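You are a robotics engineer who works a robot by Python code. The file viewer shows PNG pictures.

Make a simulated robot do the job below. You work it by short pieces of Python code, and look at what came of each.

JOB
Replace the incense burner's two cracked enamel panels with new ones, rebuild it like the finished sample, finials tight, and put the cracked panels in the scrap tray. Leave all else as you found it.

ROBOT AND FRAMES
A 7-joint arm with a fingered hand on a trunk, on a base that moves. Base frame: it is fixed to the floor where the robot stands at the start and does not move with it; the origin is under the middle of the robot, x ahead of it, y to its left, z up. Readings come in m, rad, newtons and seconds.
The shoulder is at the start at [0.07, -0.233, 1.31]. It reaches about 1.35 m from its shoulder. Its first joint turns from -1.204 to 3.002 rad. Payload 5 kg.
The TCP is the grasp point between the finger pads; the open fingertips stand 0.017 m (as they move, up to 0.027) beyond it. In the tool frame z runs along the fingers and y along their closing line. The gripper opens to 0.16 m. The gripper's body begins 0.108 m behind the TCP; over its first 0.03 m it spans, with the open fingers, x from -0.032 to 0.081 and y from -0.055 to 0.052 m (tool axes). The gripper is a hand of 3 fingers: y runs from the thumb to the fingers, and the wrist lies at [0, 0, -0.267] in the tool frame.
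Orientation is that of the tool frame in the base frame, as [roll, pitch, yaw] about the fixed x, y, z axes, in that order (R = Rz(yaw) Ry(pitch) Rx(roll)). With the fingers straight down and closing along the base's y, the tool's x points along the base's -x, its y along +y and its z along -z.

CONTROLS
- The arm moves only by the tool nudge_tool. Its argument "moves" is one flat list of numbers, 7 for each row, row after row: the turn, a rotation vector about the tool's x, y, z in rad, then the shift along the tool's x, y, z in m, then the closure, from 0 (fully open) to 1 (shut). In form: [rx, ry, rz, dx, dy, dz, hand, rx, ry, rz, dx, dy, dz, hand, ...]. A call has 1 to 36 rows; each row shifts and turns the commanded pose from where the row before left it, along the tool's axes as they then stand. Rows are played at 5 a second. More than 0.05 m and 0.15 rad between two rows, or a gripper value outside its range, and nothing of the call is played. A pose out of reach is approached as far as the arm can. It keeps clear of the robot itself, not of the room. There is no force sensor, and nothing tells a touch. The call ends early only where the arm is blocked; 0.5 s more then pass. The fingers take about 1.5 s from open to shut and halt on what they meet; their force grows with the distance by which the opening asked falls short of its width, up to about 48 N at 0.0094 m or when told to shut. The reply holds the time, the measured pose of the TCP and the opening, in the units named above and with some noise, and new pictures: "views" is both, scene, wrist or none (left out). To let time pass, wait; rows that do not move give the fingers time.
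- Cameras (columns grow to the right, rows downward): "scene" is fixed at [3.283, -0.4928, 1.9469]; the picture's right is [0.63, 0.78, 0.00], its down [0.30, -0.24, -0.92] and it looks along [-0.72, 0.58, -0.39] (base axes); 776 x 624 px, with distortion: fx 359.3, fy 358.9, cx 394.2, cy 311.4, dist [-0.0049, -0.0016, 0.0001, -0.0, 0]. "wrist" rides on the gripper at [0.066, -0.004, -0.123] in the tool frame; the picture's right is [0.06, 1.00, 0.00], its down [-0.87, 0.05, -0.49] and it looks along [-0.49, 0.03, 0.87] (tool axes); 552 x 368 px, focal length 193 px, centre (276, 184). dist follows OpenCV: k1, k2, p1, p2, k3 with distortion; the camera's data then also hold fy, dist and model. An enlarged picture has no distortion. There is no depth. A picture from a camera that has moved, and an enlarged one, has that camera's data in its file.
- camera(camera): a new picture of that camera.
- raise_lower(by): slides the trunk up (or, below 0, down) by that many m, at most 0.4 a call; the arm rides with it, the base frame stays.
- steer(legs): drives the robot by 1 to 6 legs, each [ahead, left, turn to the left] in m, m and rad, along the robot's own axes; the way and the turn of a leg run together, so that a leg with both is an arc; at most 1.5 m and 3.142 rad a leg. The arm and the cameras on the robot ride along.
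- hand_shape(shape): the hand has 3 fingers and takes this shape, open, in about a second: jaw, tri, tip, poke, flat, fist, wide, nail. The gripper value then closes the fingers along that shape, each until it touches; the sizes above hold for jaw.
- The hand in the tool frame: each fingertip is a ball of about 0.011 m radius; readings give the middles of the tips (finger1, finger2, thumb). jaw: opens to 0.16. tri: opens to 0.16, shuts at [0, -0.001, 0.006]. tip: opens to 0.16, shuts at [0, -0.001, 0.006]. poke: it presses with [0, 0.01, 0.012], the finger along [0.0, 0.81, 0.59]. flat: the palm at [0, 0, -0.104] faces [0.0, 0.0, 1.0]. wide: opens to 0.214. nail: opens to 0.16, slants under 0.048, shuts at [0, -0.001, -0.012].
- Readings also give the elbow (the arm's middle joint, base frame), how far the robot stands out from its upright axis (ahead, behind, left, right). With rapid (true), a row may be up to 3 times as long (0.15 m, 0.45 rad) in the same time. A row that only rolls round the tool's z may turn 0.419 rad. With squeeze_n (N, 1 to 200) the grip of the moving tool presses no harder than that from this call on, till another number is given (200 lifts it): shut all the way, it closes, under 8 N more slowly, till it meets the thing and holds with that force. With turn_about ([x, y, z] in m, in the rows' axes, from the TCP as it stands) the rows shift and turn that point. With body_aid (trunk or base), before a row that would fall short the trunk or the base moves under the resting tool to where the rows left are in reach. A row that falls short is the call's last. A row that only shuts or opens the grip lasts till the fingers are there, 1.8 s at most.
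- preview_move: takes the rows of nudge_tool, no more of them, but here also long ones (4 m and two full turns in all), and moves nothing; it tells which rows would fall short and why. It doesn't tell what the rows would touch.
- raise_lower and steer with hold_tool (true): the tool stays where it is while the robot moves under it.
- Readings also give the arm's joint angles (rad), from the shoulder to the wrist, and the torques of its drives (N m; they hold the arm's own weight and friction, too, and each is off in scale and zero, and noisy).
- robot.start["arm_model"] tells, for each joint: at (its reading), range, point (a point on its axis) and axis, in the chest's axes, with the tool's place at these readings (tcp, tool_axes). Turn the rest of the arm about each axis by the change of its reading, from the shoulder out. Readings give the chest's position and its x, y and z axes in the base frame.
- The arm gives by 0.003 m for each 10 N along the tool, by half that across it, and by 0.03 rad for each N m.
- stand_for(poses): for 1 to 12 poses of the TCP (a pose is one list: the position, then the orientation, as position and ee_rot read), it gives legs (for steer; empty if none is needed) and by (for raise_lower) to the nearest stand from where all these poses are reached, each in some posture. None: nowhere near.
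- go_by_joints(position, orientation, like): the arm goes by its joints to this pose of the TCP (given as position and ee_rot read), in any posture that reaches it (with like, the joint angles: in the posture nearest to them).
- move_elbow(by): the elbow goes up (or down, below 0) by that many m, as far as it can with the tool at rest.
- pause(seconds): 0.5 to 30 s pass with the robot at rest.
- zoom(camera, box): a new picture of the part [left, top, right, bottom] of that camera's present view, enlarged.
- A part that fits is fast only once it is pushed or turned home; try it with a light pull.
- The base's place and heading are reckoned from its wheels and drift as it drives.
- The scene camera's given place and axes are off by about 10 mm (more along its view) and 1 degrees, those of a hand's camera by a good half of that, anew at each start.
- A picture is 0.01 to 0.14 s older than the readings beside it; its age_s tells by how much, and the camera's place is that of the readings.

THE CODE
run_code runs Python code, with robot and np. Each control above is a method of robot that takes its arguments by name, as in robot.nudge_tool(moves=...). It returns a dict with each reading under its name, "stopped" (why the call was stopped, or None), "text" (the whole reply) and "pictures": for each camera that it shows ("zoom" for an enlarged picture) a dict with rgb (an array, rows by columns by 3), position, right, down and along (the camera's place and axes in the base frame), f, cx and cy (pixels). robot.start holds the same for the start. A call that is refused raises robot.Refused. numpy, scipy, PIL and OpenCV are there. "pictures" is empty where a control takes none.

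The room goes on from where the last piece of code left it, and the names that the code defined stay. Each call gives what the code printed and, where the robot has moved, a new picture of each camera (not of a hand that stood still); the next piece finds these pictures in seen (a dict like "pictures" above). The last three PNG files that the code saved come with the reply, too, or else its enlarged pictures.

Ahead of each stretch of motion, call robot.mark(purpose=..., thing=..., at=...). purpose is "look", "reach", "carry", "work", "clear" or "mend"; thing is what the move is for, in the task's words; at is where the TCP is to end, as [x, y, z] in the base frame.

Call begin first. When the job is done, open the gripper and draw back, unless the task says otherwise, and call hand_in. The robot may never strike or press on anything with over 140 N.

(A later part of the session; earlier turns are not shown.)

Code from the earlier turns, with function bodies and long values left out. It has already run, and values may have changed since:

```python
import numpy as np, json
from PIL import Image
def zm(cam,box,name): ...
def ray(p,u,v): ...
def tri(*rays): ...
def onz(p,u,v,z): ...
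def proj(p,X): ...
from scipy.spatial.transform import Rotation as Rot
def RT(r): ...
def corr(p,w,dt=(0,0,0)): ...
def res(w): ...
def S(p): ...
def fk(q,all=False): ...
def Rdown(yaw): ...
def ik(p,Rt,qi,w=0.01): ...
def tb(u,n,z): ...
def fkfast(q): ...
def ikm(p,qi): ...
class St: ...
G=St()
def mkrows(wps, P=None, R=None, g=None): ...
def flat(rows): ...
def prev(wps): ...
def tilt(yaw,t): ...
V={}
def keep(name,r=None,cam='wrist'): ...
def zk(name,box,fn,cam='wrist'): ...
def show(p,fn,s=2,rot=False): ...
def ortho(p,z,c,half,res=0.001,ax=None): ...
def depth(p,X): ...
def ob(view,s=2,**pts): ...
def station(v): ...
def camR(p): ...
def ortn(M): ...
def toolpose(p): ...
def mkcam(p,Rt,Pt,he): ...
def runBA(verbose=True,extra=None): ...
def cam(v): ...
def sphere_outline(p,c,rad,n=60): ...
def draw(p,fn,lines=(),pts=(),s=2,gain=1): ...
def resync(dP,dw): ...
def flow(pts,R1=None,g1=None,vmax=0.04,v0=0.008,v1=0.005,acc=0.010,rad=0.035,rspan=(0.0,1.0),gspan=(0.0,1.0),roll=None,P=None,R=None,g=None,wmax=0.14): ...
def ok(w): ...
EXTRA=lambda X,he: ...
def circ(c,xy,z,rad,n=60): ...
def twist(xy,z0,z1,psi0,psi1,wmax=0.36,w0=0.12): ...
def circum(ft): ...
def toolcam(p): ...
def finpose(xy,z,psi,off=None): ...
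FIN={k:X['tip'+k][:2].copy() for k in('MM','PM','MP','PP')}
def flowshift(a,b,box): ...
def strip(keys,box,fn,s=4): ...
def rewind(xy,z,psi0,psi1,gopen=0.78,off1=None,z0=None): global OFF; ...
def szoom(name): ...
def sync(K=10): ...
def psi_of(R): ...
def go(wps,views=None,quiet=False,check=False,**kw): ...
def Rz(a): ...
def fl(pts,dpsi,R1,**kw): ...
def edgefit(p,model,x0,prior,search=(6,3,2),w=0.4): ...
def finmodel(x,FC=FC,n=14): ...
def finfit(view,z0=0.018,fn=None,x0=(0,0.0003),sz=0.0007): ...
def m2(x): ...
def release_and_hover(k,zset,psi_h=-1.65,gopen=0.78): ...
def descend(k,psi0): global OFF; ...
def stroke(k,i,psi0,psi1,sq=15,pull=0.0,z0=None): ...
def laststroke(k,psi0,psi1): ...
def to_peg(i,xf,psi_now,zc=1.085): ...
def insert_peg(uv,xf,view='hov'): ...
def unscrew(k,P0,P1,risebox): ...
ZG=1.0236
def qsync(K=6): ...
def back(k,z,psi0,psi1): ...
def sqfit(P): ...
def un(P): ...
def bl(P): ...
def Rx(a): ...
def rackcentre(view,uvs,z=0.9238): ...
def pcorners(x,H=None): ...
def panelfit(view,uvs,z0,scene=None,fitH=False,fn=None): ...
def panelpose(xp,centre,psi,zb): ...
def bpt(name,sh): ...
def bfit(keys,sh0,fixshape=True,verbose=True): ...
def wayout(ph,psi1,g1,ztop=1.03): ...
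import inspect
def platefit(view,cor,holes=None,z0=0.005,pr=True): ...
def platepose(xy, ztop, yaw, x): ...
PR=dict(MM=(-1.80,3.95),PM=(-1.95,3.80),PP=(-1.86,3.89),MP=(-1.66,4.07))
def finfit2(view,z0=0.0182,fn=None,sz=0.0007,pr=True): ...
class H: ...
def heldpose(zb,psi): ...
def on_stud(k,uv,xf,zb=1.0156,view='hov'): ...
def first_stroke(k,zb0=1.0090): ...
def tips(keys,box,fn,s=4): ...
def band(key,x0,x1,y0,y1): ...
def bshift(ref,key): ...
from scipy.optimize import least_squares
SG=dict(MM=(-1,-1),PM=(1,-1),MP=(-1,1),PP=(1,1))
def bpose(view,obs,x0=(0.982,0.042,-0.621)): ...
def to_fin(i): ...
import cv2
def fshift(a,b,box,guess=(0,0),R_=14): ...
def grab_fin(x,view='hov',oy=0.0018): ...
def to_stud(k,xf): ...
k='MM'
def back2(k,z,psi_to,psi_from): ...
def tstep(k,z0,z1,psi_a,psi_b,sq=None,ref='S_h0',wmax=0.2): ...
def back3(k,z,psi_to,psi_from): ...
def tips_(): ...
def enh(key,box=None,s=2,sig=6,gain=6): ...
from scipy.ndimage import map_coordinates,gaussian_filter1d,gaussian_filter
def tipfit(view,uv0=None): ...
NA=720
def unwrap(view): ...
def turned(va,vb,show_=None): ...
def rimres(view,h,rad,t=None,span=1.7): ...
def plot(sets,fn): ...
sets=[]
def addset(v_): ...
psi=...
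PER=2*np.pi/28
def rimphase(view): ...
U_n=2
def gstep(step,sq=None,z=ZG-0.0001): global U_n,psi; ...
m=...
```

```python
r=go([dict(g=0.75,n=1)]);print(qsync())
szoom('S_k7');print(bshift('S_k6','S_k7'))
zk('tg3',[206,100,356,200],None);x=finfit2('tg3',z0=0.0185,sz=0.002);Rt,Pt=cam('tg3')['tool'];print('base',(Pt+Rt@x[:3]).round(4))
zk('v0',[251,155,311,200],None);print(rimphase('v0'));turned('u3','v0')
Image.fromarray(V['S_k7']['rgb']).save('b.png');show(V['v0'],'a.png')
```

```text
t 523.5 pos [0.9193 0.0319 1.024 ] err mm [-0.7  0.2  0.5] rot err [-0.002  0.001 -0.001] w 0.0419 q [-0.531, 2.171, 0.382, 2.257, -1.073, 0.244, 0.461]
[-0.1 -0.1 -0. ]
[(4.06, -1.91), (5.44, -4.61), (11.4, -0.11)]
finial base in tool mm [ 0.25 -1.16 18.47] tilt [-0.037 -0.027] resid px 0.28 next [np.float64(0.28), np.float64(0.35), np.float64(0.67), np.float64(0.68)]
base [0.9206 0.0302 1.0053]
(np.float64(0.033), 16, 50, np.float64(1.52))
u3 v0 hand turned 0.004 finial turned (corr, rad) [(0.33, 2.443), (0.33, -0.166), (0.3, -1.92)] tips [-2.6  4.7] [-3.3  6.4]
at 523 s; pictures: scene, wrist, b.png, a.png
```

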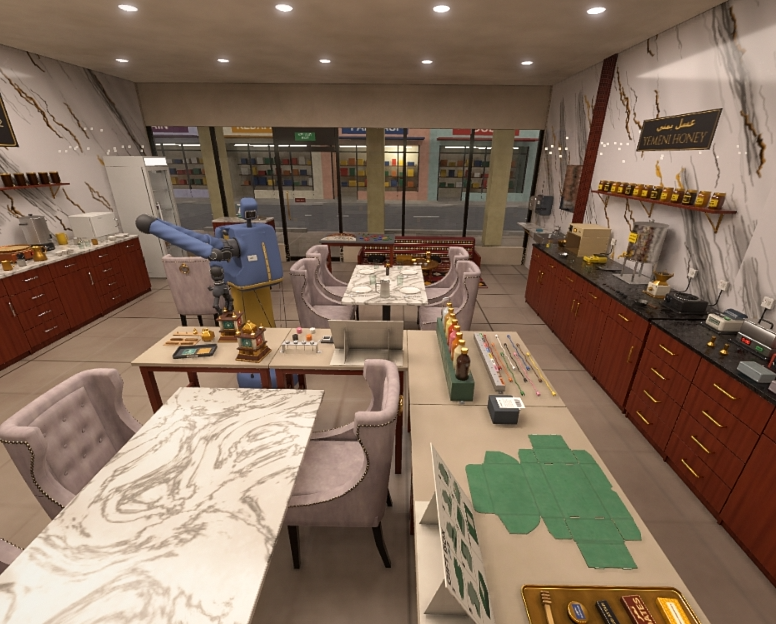

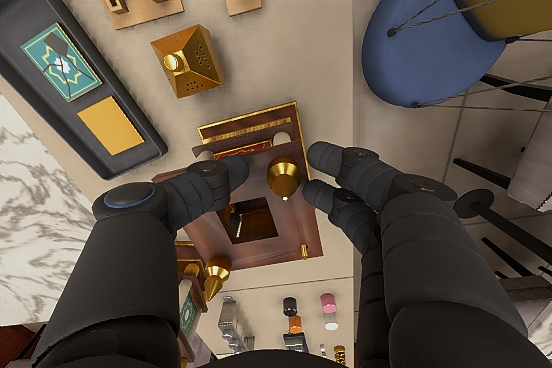

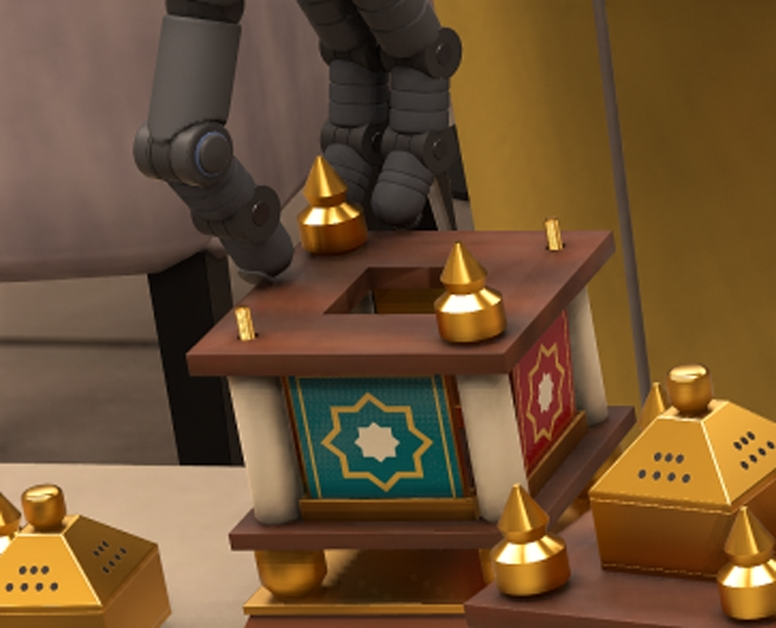

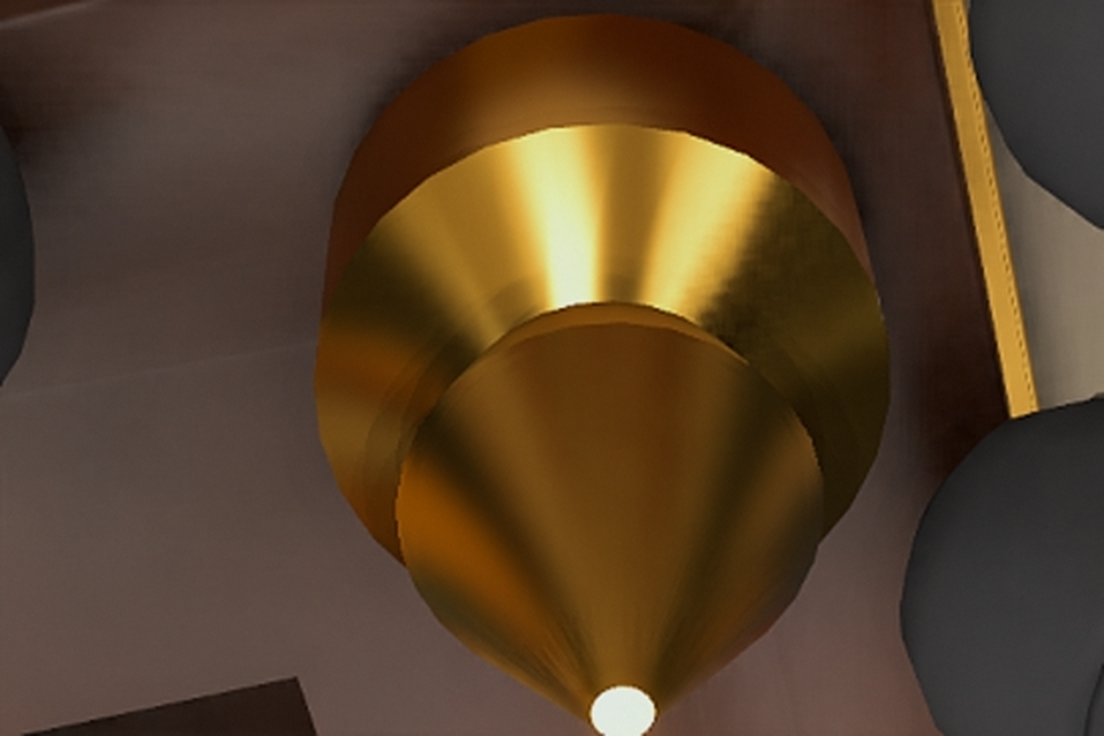

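```python
bx_=dict(PM=(222,303,256,336),MP=(528,210,558,242),PP=(434,244,500,332))
s={k_:fshift('S_k6','S_k7',b,g_,16)[:2] for (k_,b),g_ in zip(bx_.items(),[(6,-3),(12,0),(3,0)])};print(s)
mm=s['PM']+s['MP']-s['PP'];print('MM by others',mm)
print('MM itself',fshift('S_k6','S_k7',(285,162,335,250),(15,-4)),band('S_k6',302,309,195,240),band('S_k7',318,325,192,237))
zk('bz',[156,90,426,290],None);show(V['bz'],'a.png')
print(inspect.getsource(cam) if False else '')
sc=V['S_k7'];print({k_:sc[k_] for k_ in sc if k_!='rgb'})
```

```text
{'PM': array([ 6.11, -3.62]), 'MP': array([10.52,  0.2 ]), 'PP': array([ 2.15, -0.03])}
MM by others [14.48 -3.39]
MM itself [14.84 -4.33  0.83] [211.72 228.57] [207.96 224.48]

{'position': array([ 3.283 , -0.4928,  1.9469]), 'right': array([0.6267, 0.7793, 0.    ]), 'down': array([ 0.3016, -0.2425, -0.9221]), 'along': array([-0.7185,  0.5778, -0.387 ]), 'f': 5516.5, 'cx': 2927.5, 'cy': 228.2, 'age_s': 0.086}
at 523 s; pictures: a.png
```

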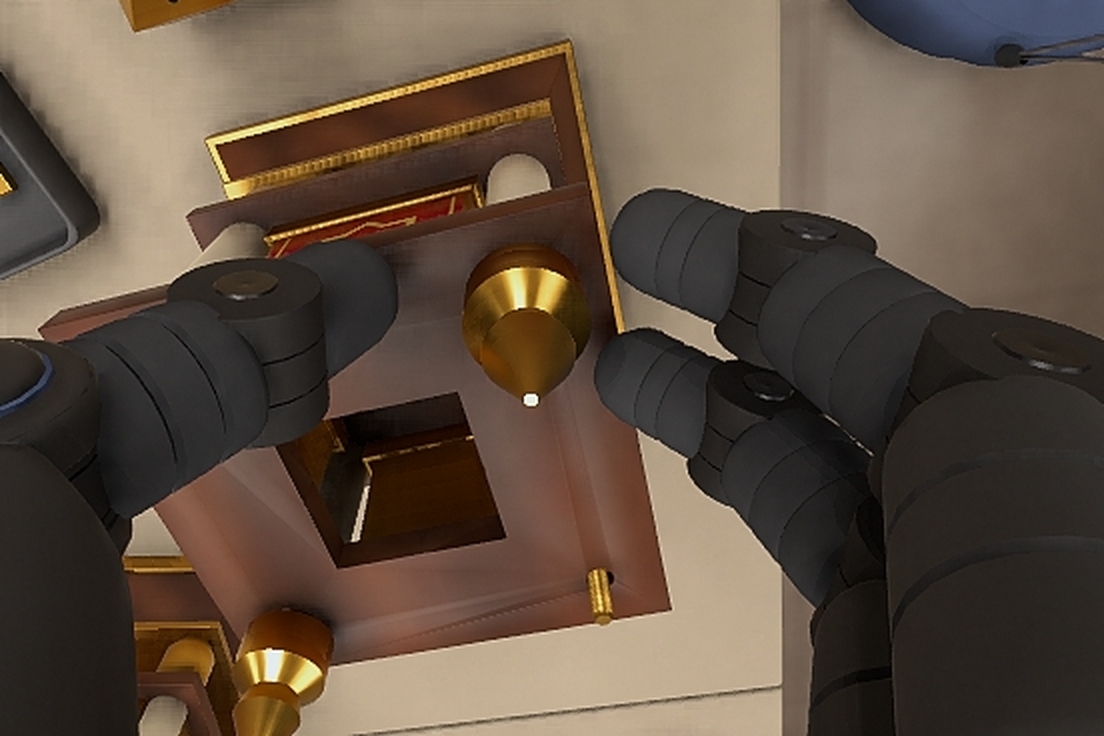

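```python
rows=[]
for v_ in ('u0','u1','u2','u3'):
    A,m_,ps,t=unwrap(v_);A=np.roll(A,-int((1.0+np.pi-2.2)/(2*np.pi)*NA),axis=1)[:,:505]
    n=np.sqrt(gaussian_filter(A**2,(6,14)))+0.003;rows+= [A/n,np.zeros((2,505))]
Image.fromarray(np.clip(128+np.vstack(rows)*70,0,255).astype(np.uint8)).resize((1515,len(rows)//2*28*6),Image.BICUBIC).save('a.png')
sets=[]
for v_ in ('u1','u2','u3'): addset(v_)
plot(sets,'b.png')
```

```text
at 523 s; pictures: a.png, b.png
```

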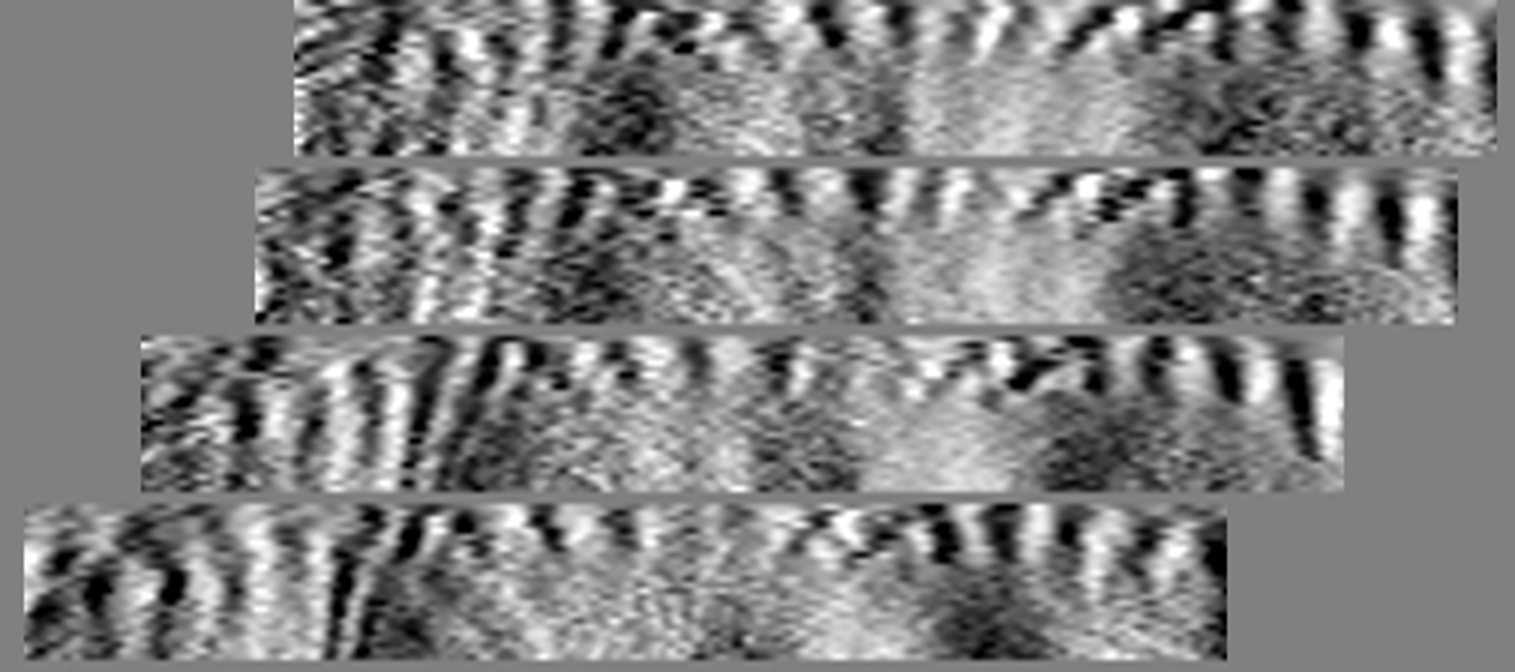

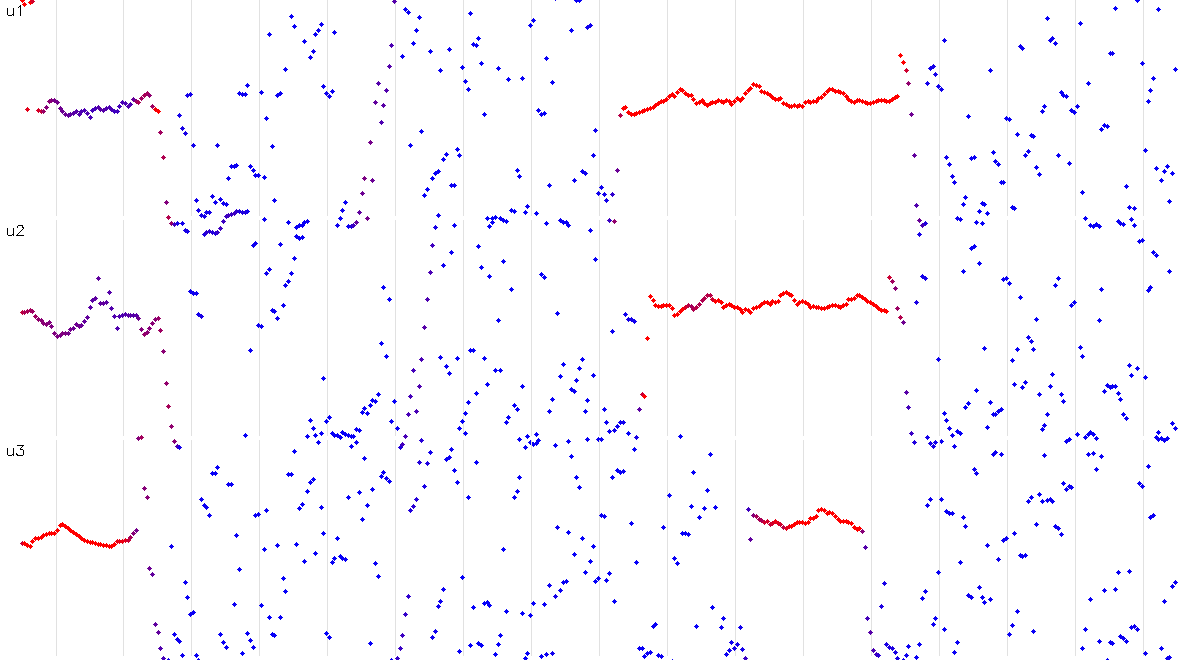

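```python
bx,F=bpose('bz',[('MP',.046,1.0196,(604,620)),('MM',.046,1.0481,(530.5,400)),('MP',.064,1.0055,(670,609)),('PM',.064,1.0055,(49,342))])
for k_ in F: print(k_,F[k_].round(4),((F[k_]-FIN[k_])*1000).round(1))
Rt,Pt=cam('v0')['tool'];print(Pt+Rt@tipfit('v0'))
FIN.update(F)
def absphase(view):
    Rt,Pt=cam(view)['tool'];ps=np.arctan2(-Rt[1,0],-Rt[0,0]);rp=rimphase(view);return (ps+rp[0])%PER,rp
print([ (v_,round(absphase(v_)[0],3)) for v_ in ('u0','u1','u2','u3','v0')])
```

```text
burner [ 0.9855  0.0502 -0.6297 -0.0024] rms 1.45
MM [0.9212 0.0401] [1.5 7.4]
PM [ 0.9955 -0.0141] [0.3 5.4]
MP [0.9754 0.1144] [3.2 5.9]
PP [1.0497 0.0602] [2.  4.2]
[0.9192 0.0386 1.0478]
[('u0', np.float64(0.065)), ('u1', np.float64(0.173)), ('u2', np.float64(0.151)), ('u3', np.float64(0.147)), ('v0', np.float64(0.199))]
at 523 s; pictures: none, as the robot has not moved
```

```python
bx,F=bpose('bz',[('MP',.046,1.0196,(604,620)),('MM',.046,1.0481,(530.5,400)),('MP',.064,1.0055,(670,609))])
for k_ in F: print(k_,F[k_].round(4))
FIN.update(F);FIN['MM']=np.array([0.9195,0.0387])
robot.mark(purpose='work',thing='finial',at=[*FIN['MM'],ZG])
back3(k,ZG+0.0003,1.3,psi);psi=1.3
szoom('S_h0');zk('w0',[248,153,308,201],None);print('before',absphase('w0'),tipfit('w0'))
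r=go([dict(g=1.0,n=1),dict(n=1)],squeeze_n=16,quiet=True);print(tips_())
def fine(nsteps,step=0.09,z=ZG+0.0003,tag='w',n0=0,sq=None):
    global psi
    zk(tag+'s',[248,153,308,201],None);a0=absphase(tag+'s')[0];tot=0
    for i in range(nsteps):
        kw={} if sq is None else dict(squeeze_n=sq)
        p,R=finpose(FIN[k],z,psi-step);psi-=step;r=go([dict(p=p,R=R,n=1)],quiet=True,**kw)
        nm='%s%d'%(tag,n0+i+1);zk(nm,[248,153,308,201],None);a,rp=absphase(nm);d=(a-a0+0.15)%PER-0.15;a0=a;tot+=d
        szoom('S_tmp');b=bshift('S_h0','S_tmp');m=max([np.hypot(*q) if q is not None else 9 for q in b])
        print('hand %.2f finial %+.3f sum %+.3f'%(-step*(i+1),d,tot),rp[1:],'tips y',[t[1] for t in tips_()],'tq',r['joint torques'][6],'burner %.2f'%m)
        if m>1.0 or r['fingertips'][0][1]<0.0085: break
    return tot
fine(8)
```

```text
burner [ 0.9836  0.0478 -0.6423 -0.0001] rms 0.22
MM [0.9192 0.0385]
PM [ 0.9929 -0.0166]
MP [0.9743 0.1122]
PP [1.048 0.057]
before (np.float64(0.19623559106214827), (np.float64(0.015), 12, 47, np.float64(1.69))) [-0.0014  0.0022 -0.0241]
[[15.2, 26.1, 6.0], [-15.6, 20.2, 6.5], [-0.1, -19.8, 4.8]]
hand -0.09 finial -0.038 sum -0.038 (12, 48, np.float64(1.34)) tips y [18.5, 16.9, -18.5] tq 0.35 burner 0.02
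hand -0.18 finial -0.072 sum -0.110 (10, 48, np.float64(1.31)) tips y [18.0, 15.7, -18.5] tq -0.08 burner 0.04
hand -0.27 finial -0.088 sum -0.198 (11, 47, np.float64(1.4)) tips y [18.0, 15.7, -18.5] tq 0.19 burner 0.04
hand -0.36 finial -0.047 sum -0.245 (11, 46, np.float64(1.09)) tips y [16.6, 10.6, -15.5] tq 0.04 burner 0.11
hand -0.45 finial -0.077 sum -0.323 (9, 46, np.float64(1.05)) tips y [16.6, 10.6, -15.5] tq 0.13 burner 0.09
hand -0.54 finial -0.084 sum -0.407 (10, 47, np.float64(1.1)) tips y [16.6, 10.6, -15.5] tq 0.21 burner 0.10
hand -0.63 finial -0.093 sum -0.500 (10, 49, np.float64(1.1)) tips y [16.6, 10.6, -15.5] tq -0.01 burner 0.11
hand -0.72 finial -0.071 sum -0.571 (9, 45, np.float64(0.73)) tips y [16.6, 9.4, -15.5] tq 0.13 burner 0.68
at 530 s; pictures: scene, wrist, 931_zoom.png, 933_zoom.png, 934_zoom.png
```

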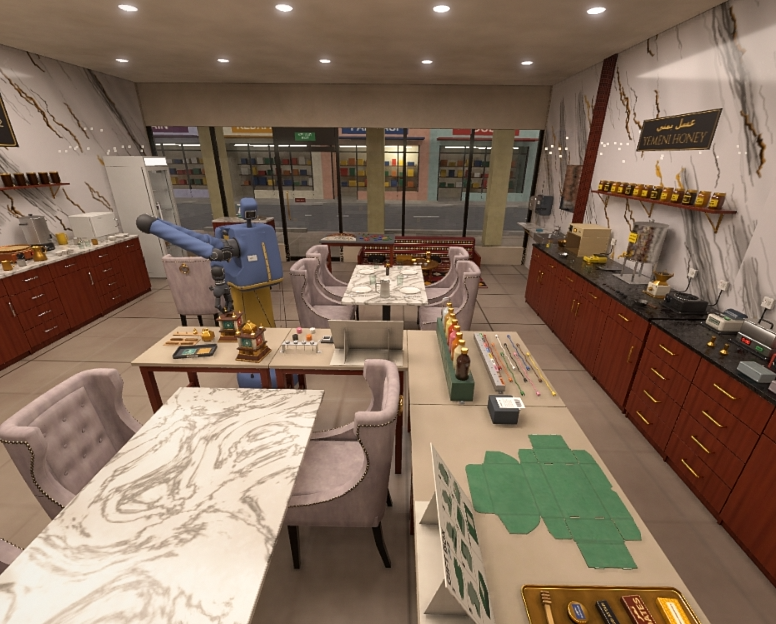

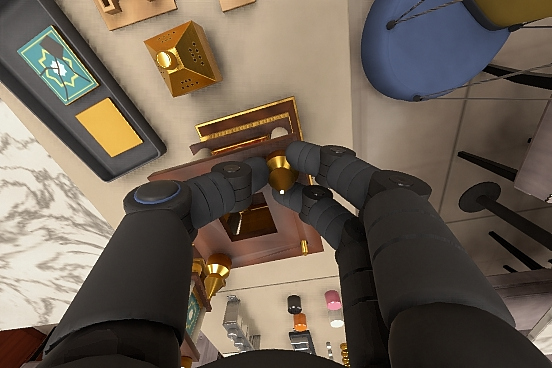

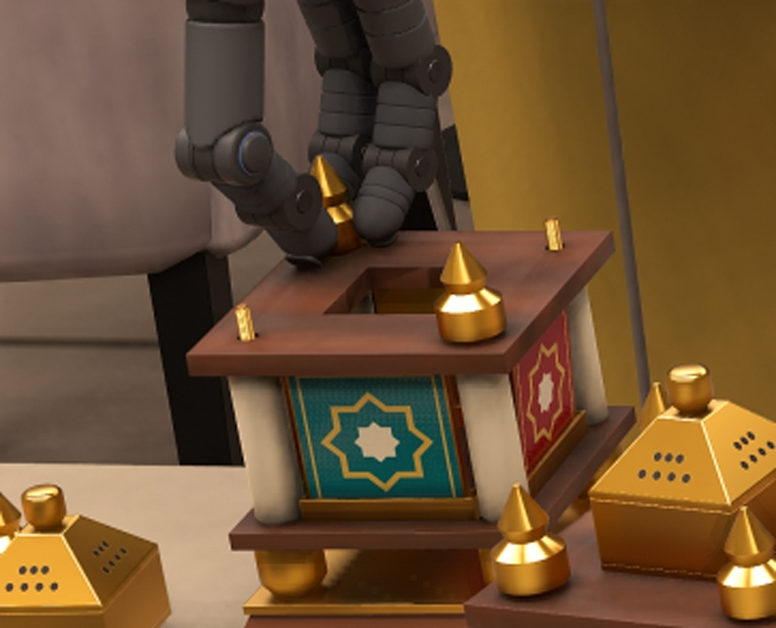

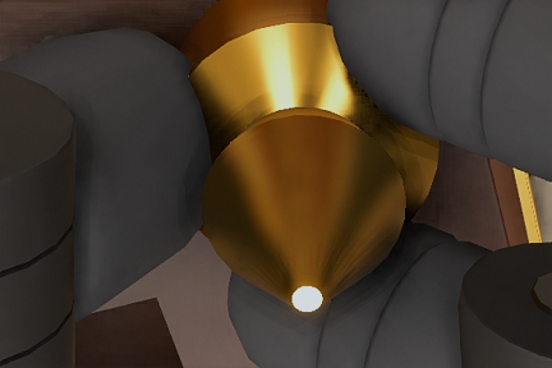

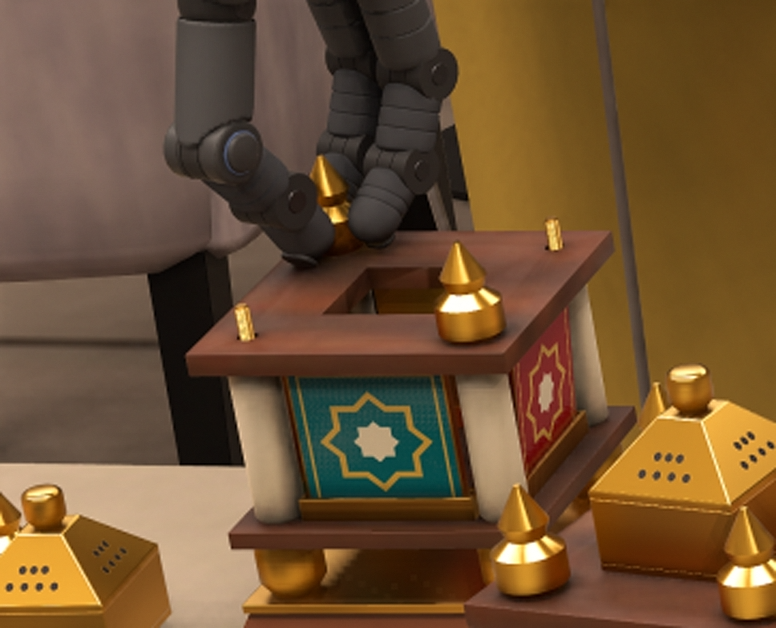

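```python
def coarse(n,step=0.56,z=ZG,sq=None,tag='x'):
    global psi
    zk(tag+'0',[248,153,308,201],None);p0=rimphase(tag+'0')[0]
    for i in range(n):
        if psi-step<PR[k][0]: print('range end');return None
        kw={} if sq is None else dict(squeeze_n=sq)
        r=go(twist(FIN[k],z,z,psi,psi-step,wmax=0.25,w0=0.15),quiet=True,rapid=True,**kw);psi-=step
        nm='%s%d'%(tag,i+1);zk(nm,[248,153,308,201],None);rp=rimphase(nm);d=(rp[0]-p0+0.05)%PER-0.05;p0=rp[0]
        szoom('S_tmp');b=bshift('S_h0','S_tmp');m=max([np.hypot(*q) if q is not None else 9 for q in b])
        print('psi %.2f slip mod facet %+.3f'%(psi,d),rp[1:],'tips y',[t[1] for t in tips_()],'tq',r['joint torques'][6],'burner %.2f'%m)
        if m>1.5 or abs(d)>0.045: return d
go([dict(g=0.80,n=1)],quiet=True);qsync();szoom('S_h0')
zk('w9',[248,153,308,201],None);print(absphase('w8'),absphase('w9'),tipfit('w9'))
r=go([dict(g=1.0,n=1)],squeeze_n=10,quiet=True);print(tips_())
coarse(4,z=ZG+0.0002)
Image.fromarray(V['S_tmp']['rgb']).save('a.png')
```

```text
(np.float64(0.0831609524292165), (np.float64(0.174), 9, 45, np.float64(0.73))) (np.float64(0.0431066366804036), (np.float64(0.132), 20, 48, np.float64(1.53))) [ 0.0011  0.0032 -0.0241]
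[[14.6, 17.4, 6.6], [-14.3, 13.5, 7.2], [0.3, -20.4, 4.7]]
numpy/_core/fromnumeric.py:3860: RuntimeWarning: Mean of empty slice.
  return _methods._mean(a, axis=axis, dtype=dtype,
numpy/_core/_methods.py:144: RuntimeWarning: invalid value encountered in scalar divide
  ret = ret.dtype.type(ret / rcount)
Traceback (most recent call last):
  File "code153", line 16, in <module>
    coarse(4,z=ZG+0.0002)
    ~~~~~~^^^^^^^^^^^^^^^
  File "code153", line 9, in coarse
    nm='%s%d'%(tag,i+1);zk(nm,[248,153,308,201],None);rp=rimphase(nm);d=(rp[0]-p0+0.05)%PER-0.05;p0=rp[0]
                                                         ~~~~~~~~^^^^
  File "code147", line 16, in rimphase
    best.sort();return round(best[0][1],3),round(best[0][0]*1e6),round(best[-1][0]*1e6),round(x[-1]-x[0],2)
                                           ~~~~~^^^^^^^^^^^^^^^^
ValueError: cannot convert float NaN to integer
at 535 s; pictures: scene, wrist, 944_zoom.png, 946_zoom.png, 948_zoom.png
```

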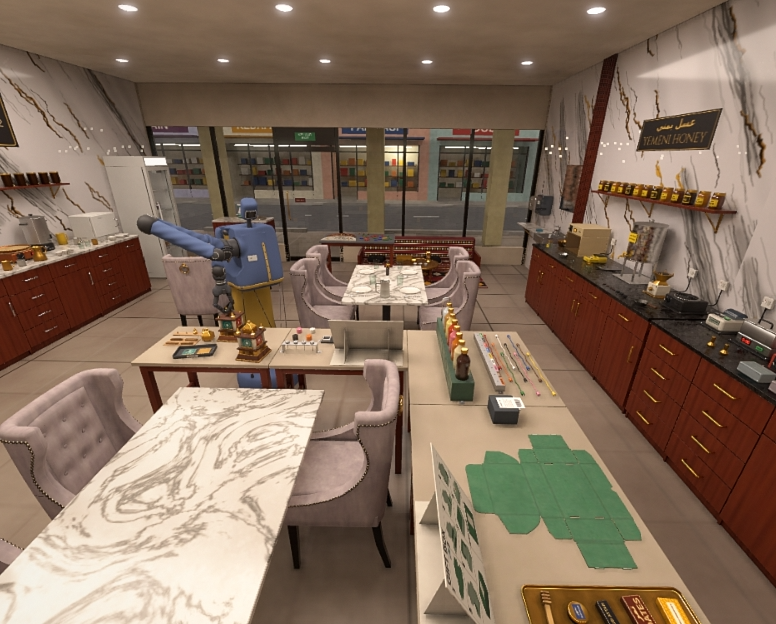

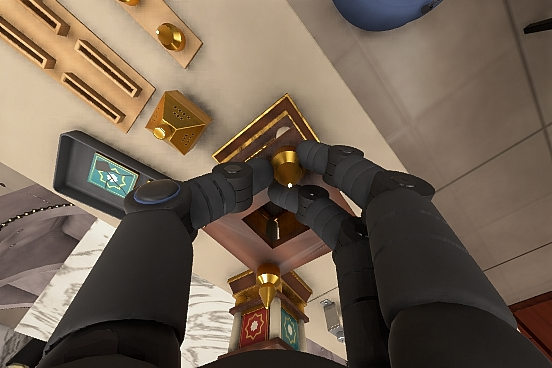

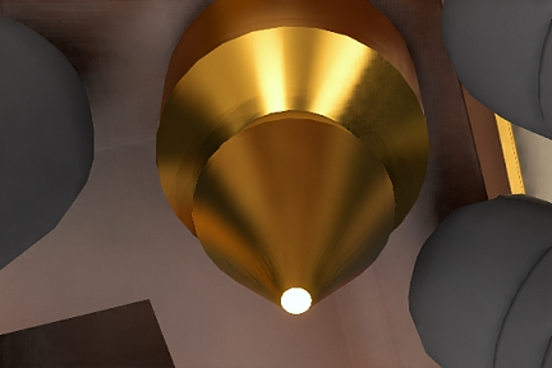

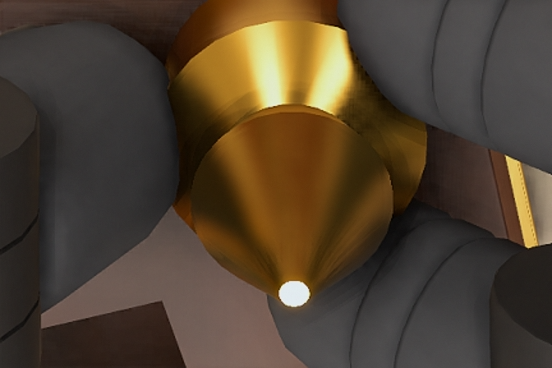

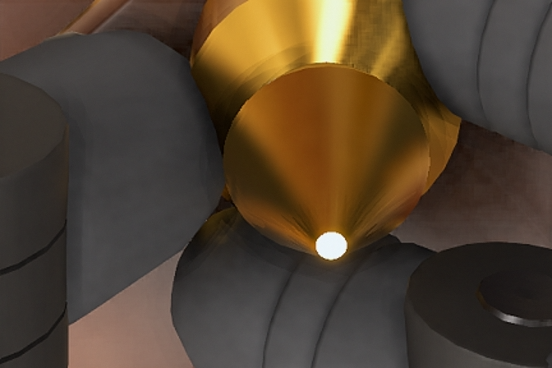

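```python
print(tips_(),G.last['position'],G.P,G.last['joint torques'],psi)
szoom('S_m0');print(bshift('S_h0','S_m0'))
r=go([dict(g=0.72,n=1)]);print(qsync())
szoom('S_m1');print(bshift('S_h0','S_m1'))
Image.fromarray(np.hstack([V[k_]['rgb'][120:628,150:680] for k_ in ('S_m0','S_m1')])).save('a.png')
zk('bz',[156,90,426,290],None);show(V['bz'],'b.png')
```

```text
[[14.3, 18.4, 8.0], [-15.1, 4.4, 4.2], [0.6, -17.3, 4.4]] [0.9198, 0.0368, 1.0235] [0.9192 0.0377 1.0238] [27.09, 25.16, 11.94, -1.7, 0.57, -0.22, 0.89] 0.019999999999999907
[(-5.53, 0.45), (-10.24, 10.17), (10.1, 2.02)]
t 537.4 pos [0.9178 0.0344 1.0302] err mm [-1.4 -3.3  6.4] rot err [0.012 0.029 0.   ] w 0.0506 q [-0.546, 2.166, 0.417, 2.239, -1.1, 0.29, 1.047]
[-0.  -0.1  0.2]
[None, None, (8.21, 4.14)]
at 537 s; pictures: scene, wrist, a.png, b.png
```

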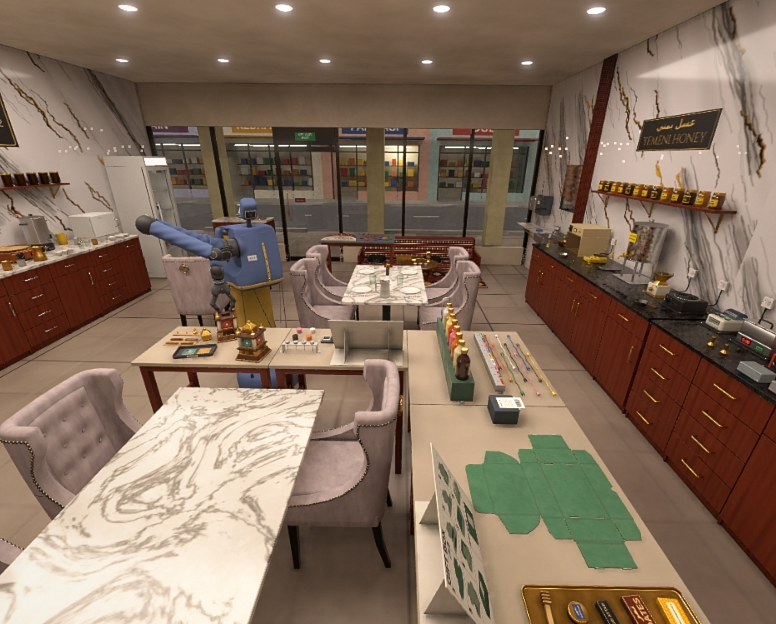

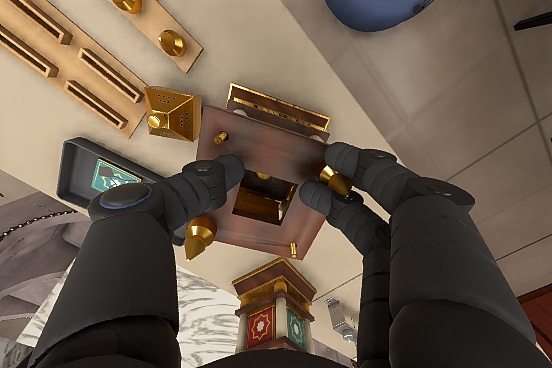

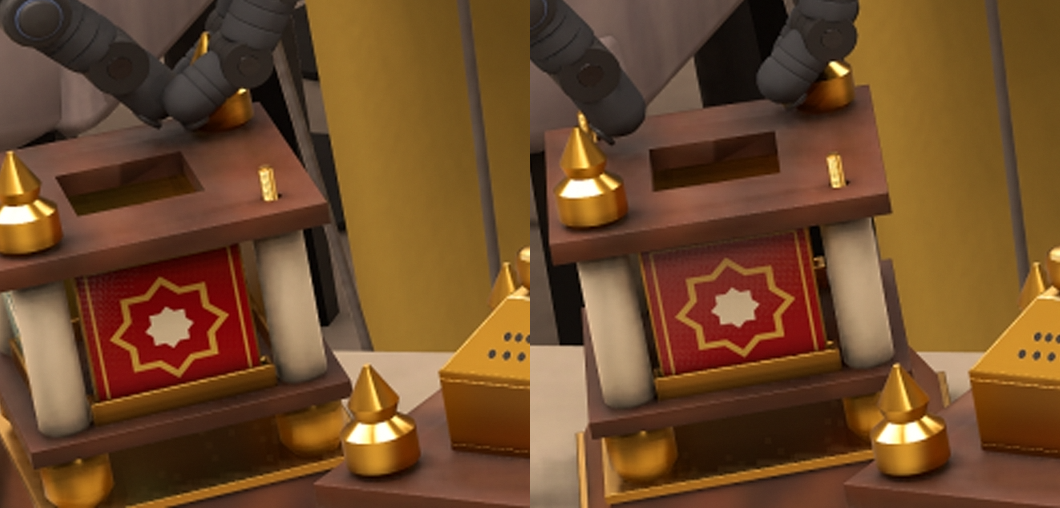

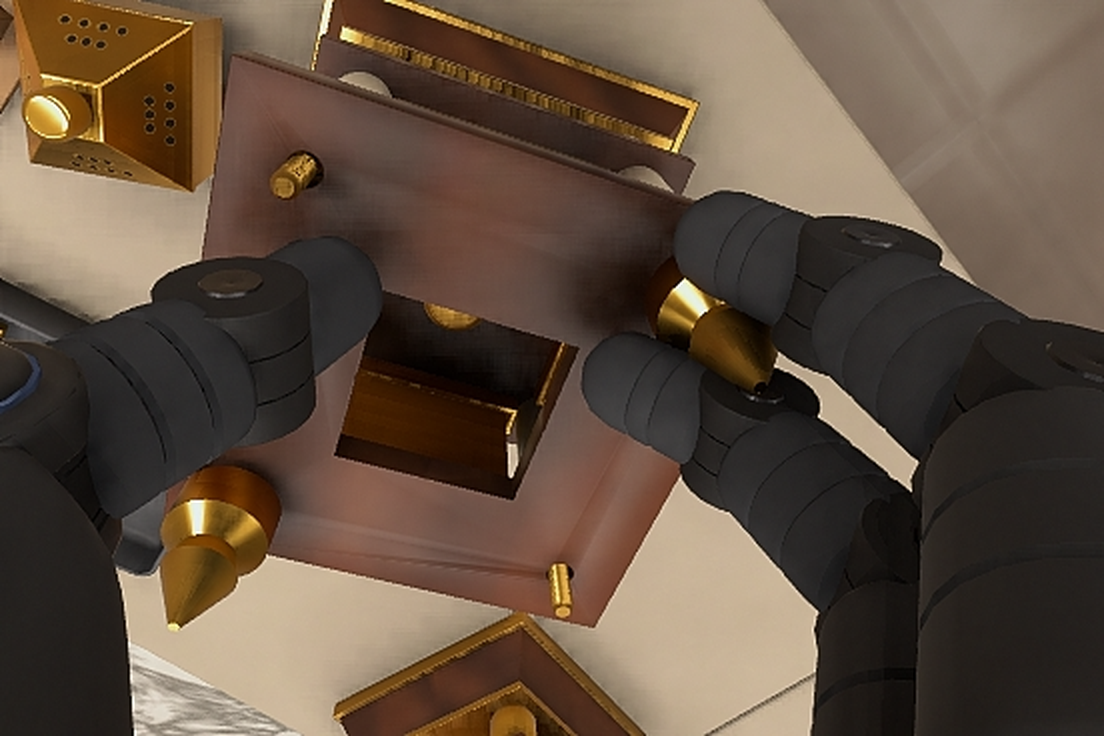

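```python
print(r['fingertips'],r['joint torques'])
zm('scene',[205,295,255,345],'a.png')
zk('m2',[296,130,386,220],None);show(V['m2'],'b.png')
def bpose6(view,obs,x0):
    c=cam(view)
    def P(x,q): return np.array([x[0],x[1],0.85+x[2]])+Rot.from_rotvec([x[3],x[4],0]).as_matrix()@Rz(x[5])@np.array(q)
    f=lambda x:np.concatenate([proj(c,P(x,(SG[k_][0]*h,SG[k_][1]*h,z-0.85)))-np.array(uv)/2 for k_,h,z,uv in obs])
    s=least_squares(f,x0);print('burner6',s.x.round(4),'rms',np.sqrt(np.mean(s.fun**2)).round(2));return s.x,P
x6,P6=bpose6('bz',[('PM',.046,1.0196,(284,186)),('MP',.046,1.0196,(562,612)),('PP',.046,1.0481,(175,627)),('MM',.046,1.0481,(761,388)),('PM',.064,1.0055,(232,57)),('MP',.064,1.0055,(594,628))],[0.96,0.02,0,0,0,-1.7])
Rt,Pt=cam('bz')['tool']
for k_ in SG:
    print(k_,'finial base',P6(x6,(SG[k_][0]*.046,SG[k_][1]*.046,0.1555)).round(4),'in tool',(Rt.T@(P6(x6,(SG[k_][0]*.046,SG[k_][1]*.046,0.1555))-Pt)*1000).round(1),'foot corner',P6(x6,(SG[k_][0]*.07,SG[k_][1]*.07,0)).round(4))
```

```text
[[0.0151, 0.0445, 0.0071], [-0.0158, 0.0295, 0.0038], [-0.0005, -0.035, 0.0051]] [19.79, 25.29, 12.5, 0.67, 4.73, -0.33, 0.21]
burner6 [ 0.9563  0.0263  0.      0.0002 -0.0105 -1.8028] rms 0.66
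MM finial base [0.9205 0.0816 1.0052] in tool [-4.6 47.  25.7] foot corner [0.9043 0.1105 0.8495]
PM finial base [ 0.8994 -0.0079  1.0049] in tool [ 18.3 -42.1  25.4] foot corner [ 0.8721 -0.0257  0.8491]
MP finial base [1.01   0.0605 1.0061] in tool [-93.6  24.2  21.7] foot corner [1.0406 0.0784 0.8509]
PP finial base [ 0.9889 -0.0291  1.0059] in tool [-70.7 -64.9  21.4] foot corner [ 1.0084 -0.0579  0.8506]
at 537 s; pictures: a.png, b.png
```

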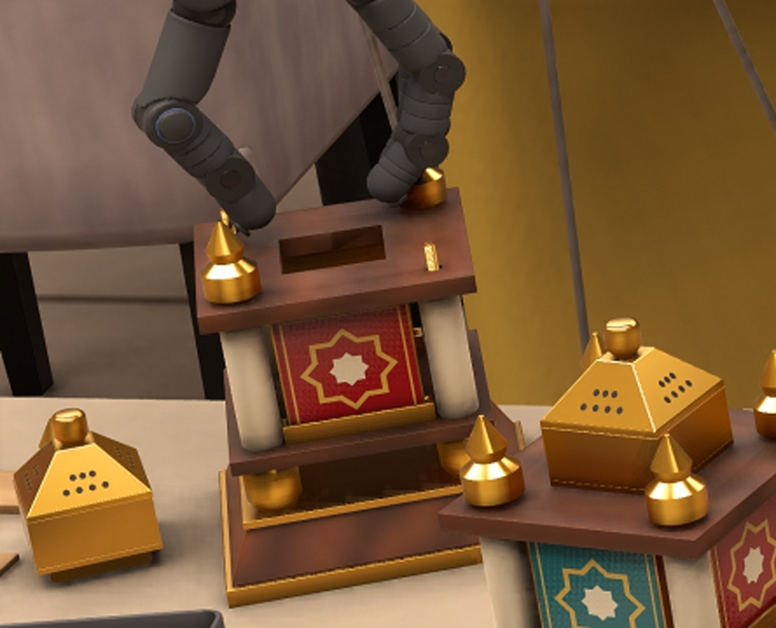

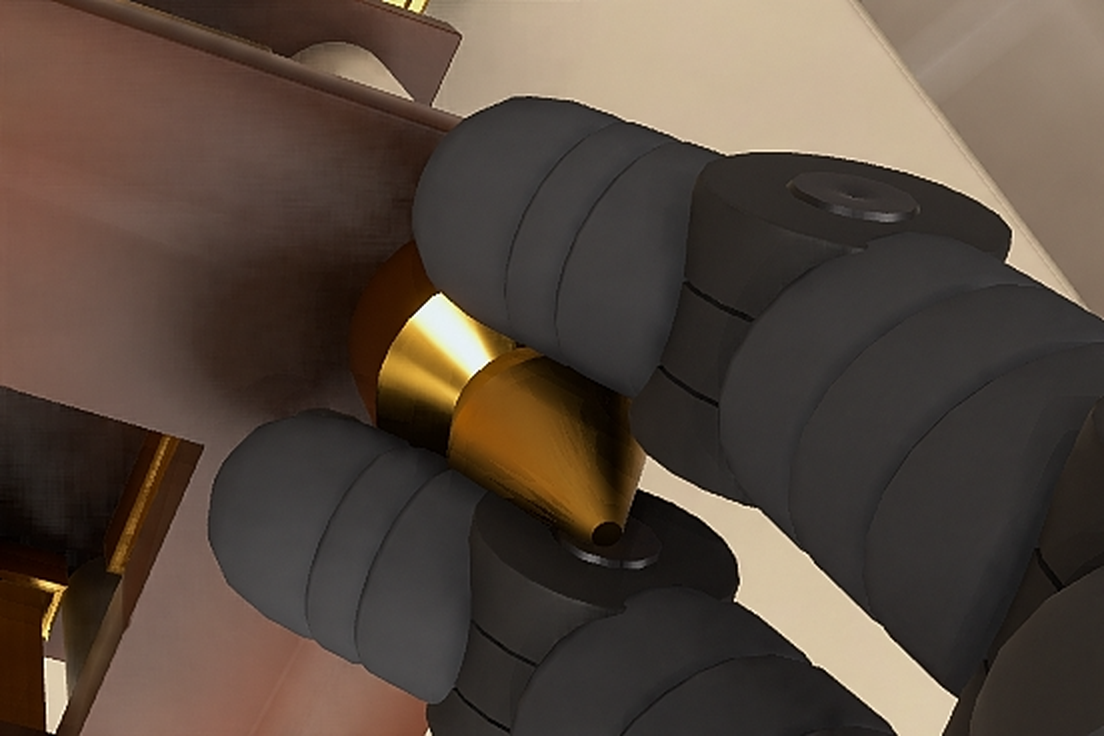

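```python
print('lid',fshift('S_k7','S_m1',(20,490,165,620),(0,0),6) if False else flowshift(V['S_k7'],V['S_m1'],(15,485,120,610)))
robot.mark(purpose='mend',thing='incense burner',at=[0.918,0.030,1.09])
pa=np.array([0.9180,0.0330,1.033])
r=go([dict(p=G.P+(pa-G.P)*s_,n=1) for s_ in (0.35,0.7,1.0)]+[dict(p=pa+[0,-0.002,0.005],n=1),dict(p=pa+[0,-0.004,0.010],n=1)])
print(r['fingertips'],r['joint torques'])
szoom('S_m2');print(flowshift(V['S_m1'],V['S_m2'],(300,380,440,480)),flowshift(V['S_m1'],V['S_m2'],(220,540,310,620)))
zk('m3',[296,110,386,200],None);show(V['m3'],'b.png');Image.fromarray(V['S_m2']['rgb']).save('a.png')
```

```text
lid None
t 538.9 pos [0.9192 0.0286 1.0427] err mm [ 1.2 -0.4 -0.3] rot err [-0.005 -0.002 -0.01 ] w 0.0522 q [-0.503, 2.157, 0.408, 2.257, -1.121, 0.271, 1.058]
[[0.0149, 0.019, 0.0022], [-0.0151, 0.0499, 0.0089], [-0.0005, -0.035, 0.0051]] [25.2, 26.59, 13.97, -0.04, 1.45, 1.76, -0.15]
(np.float64(9.01), np.float64(-7.51), 0.92) (np.float64(9.88), np.float64(-7.23), 0.96)
at 539 s; pictures: scene, wrist, b.png, a.png
```

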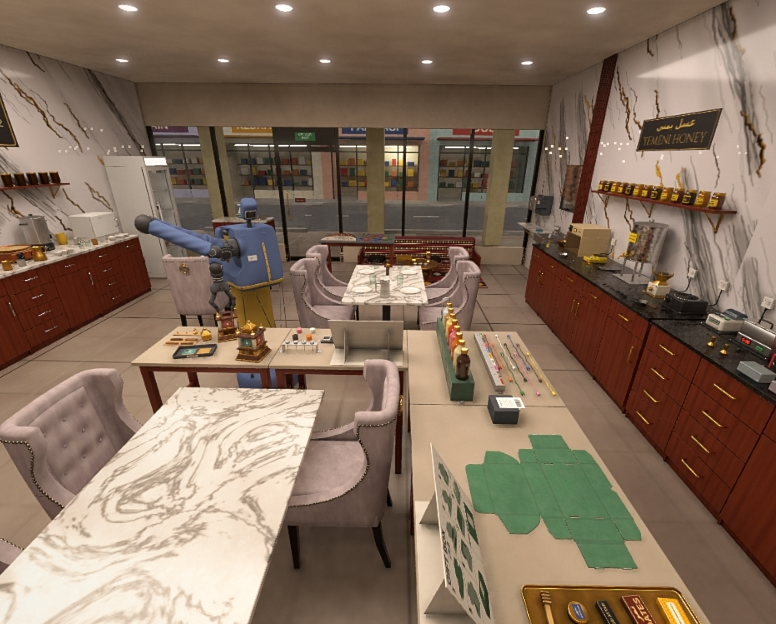

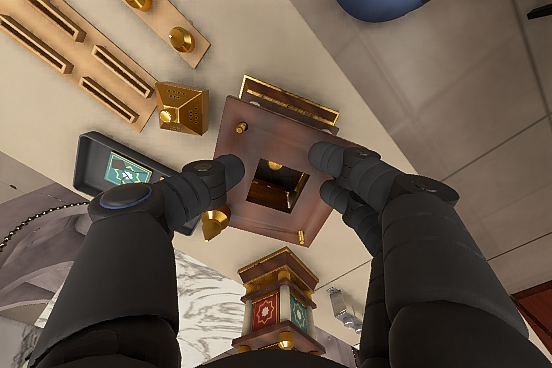

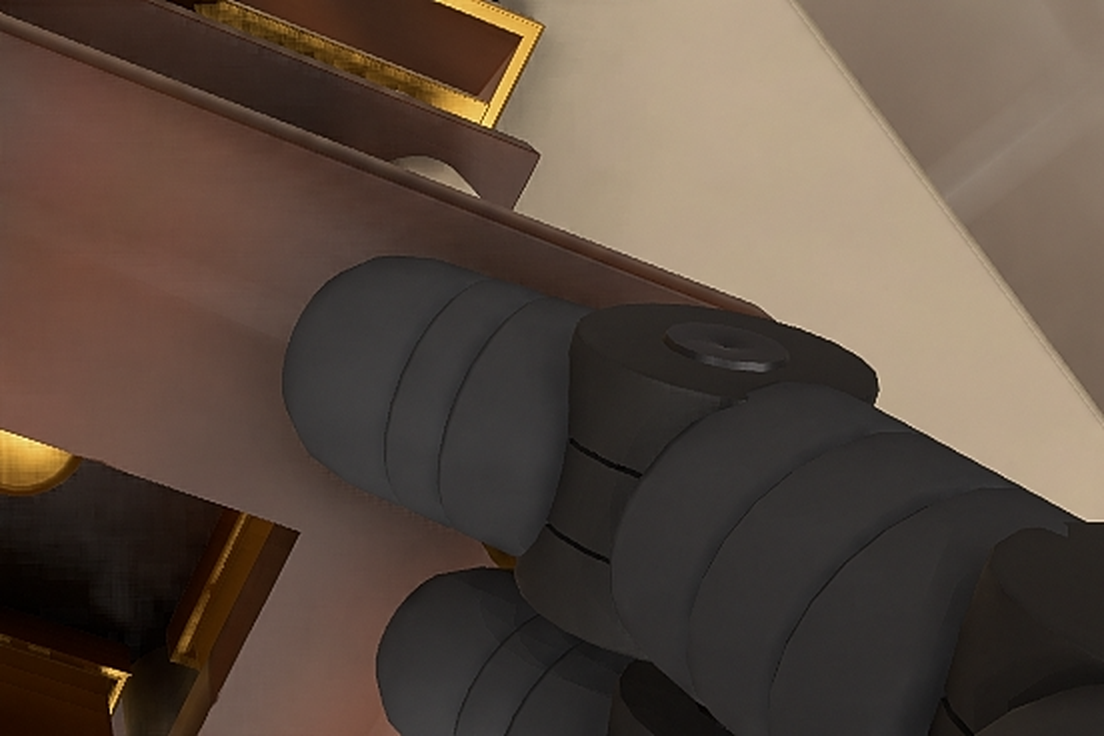

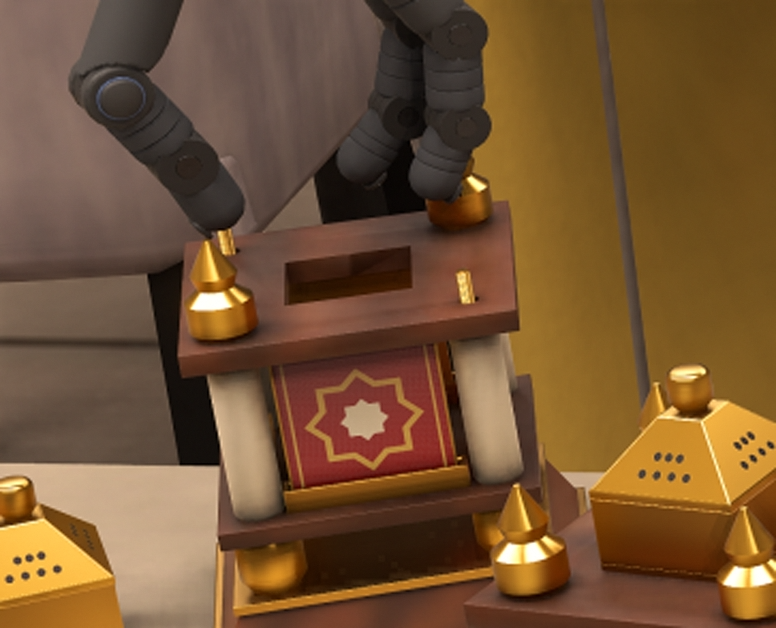

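```python
zk('bz',[146,70,416,270],None);show(V['bz'],'a.png')
zm('scene',[218,300,242,320],'b.png')
print(qsync(),G.P)
```

```text
[0.3 0.1 0.1] [0.9183 0.0291 1.0431]
at 539 s; pictures: scene, wrist, a.png, b.png
```

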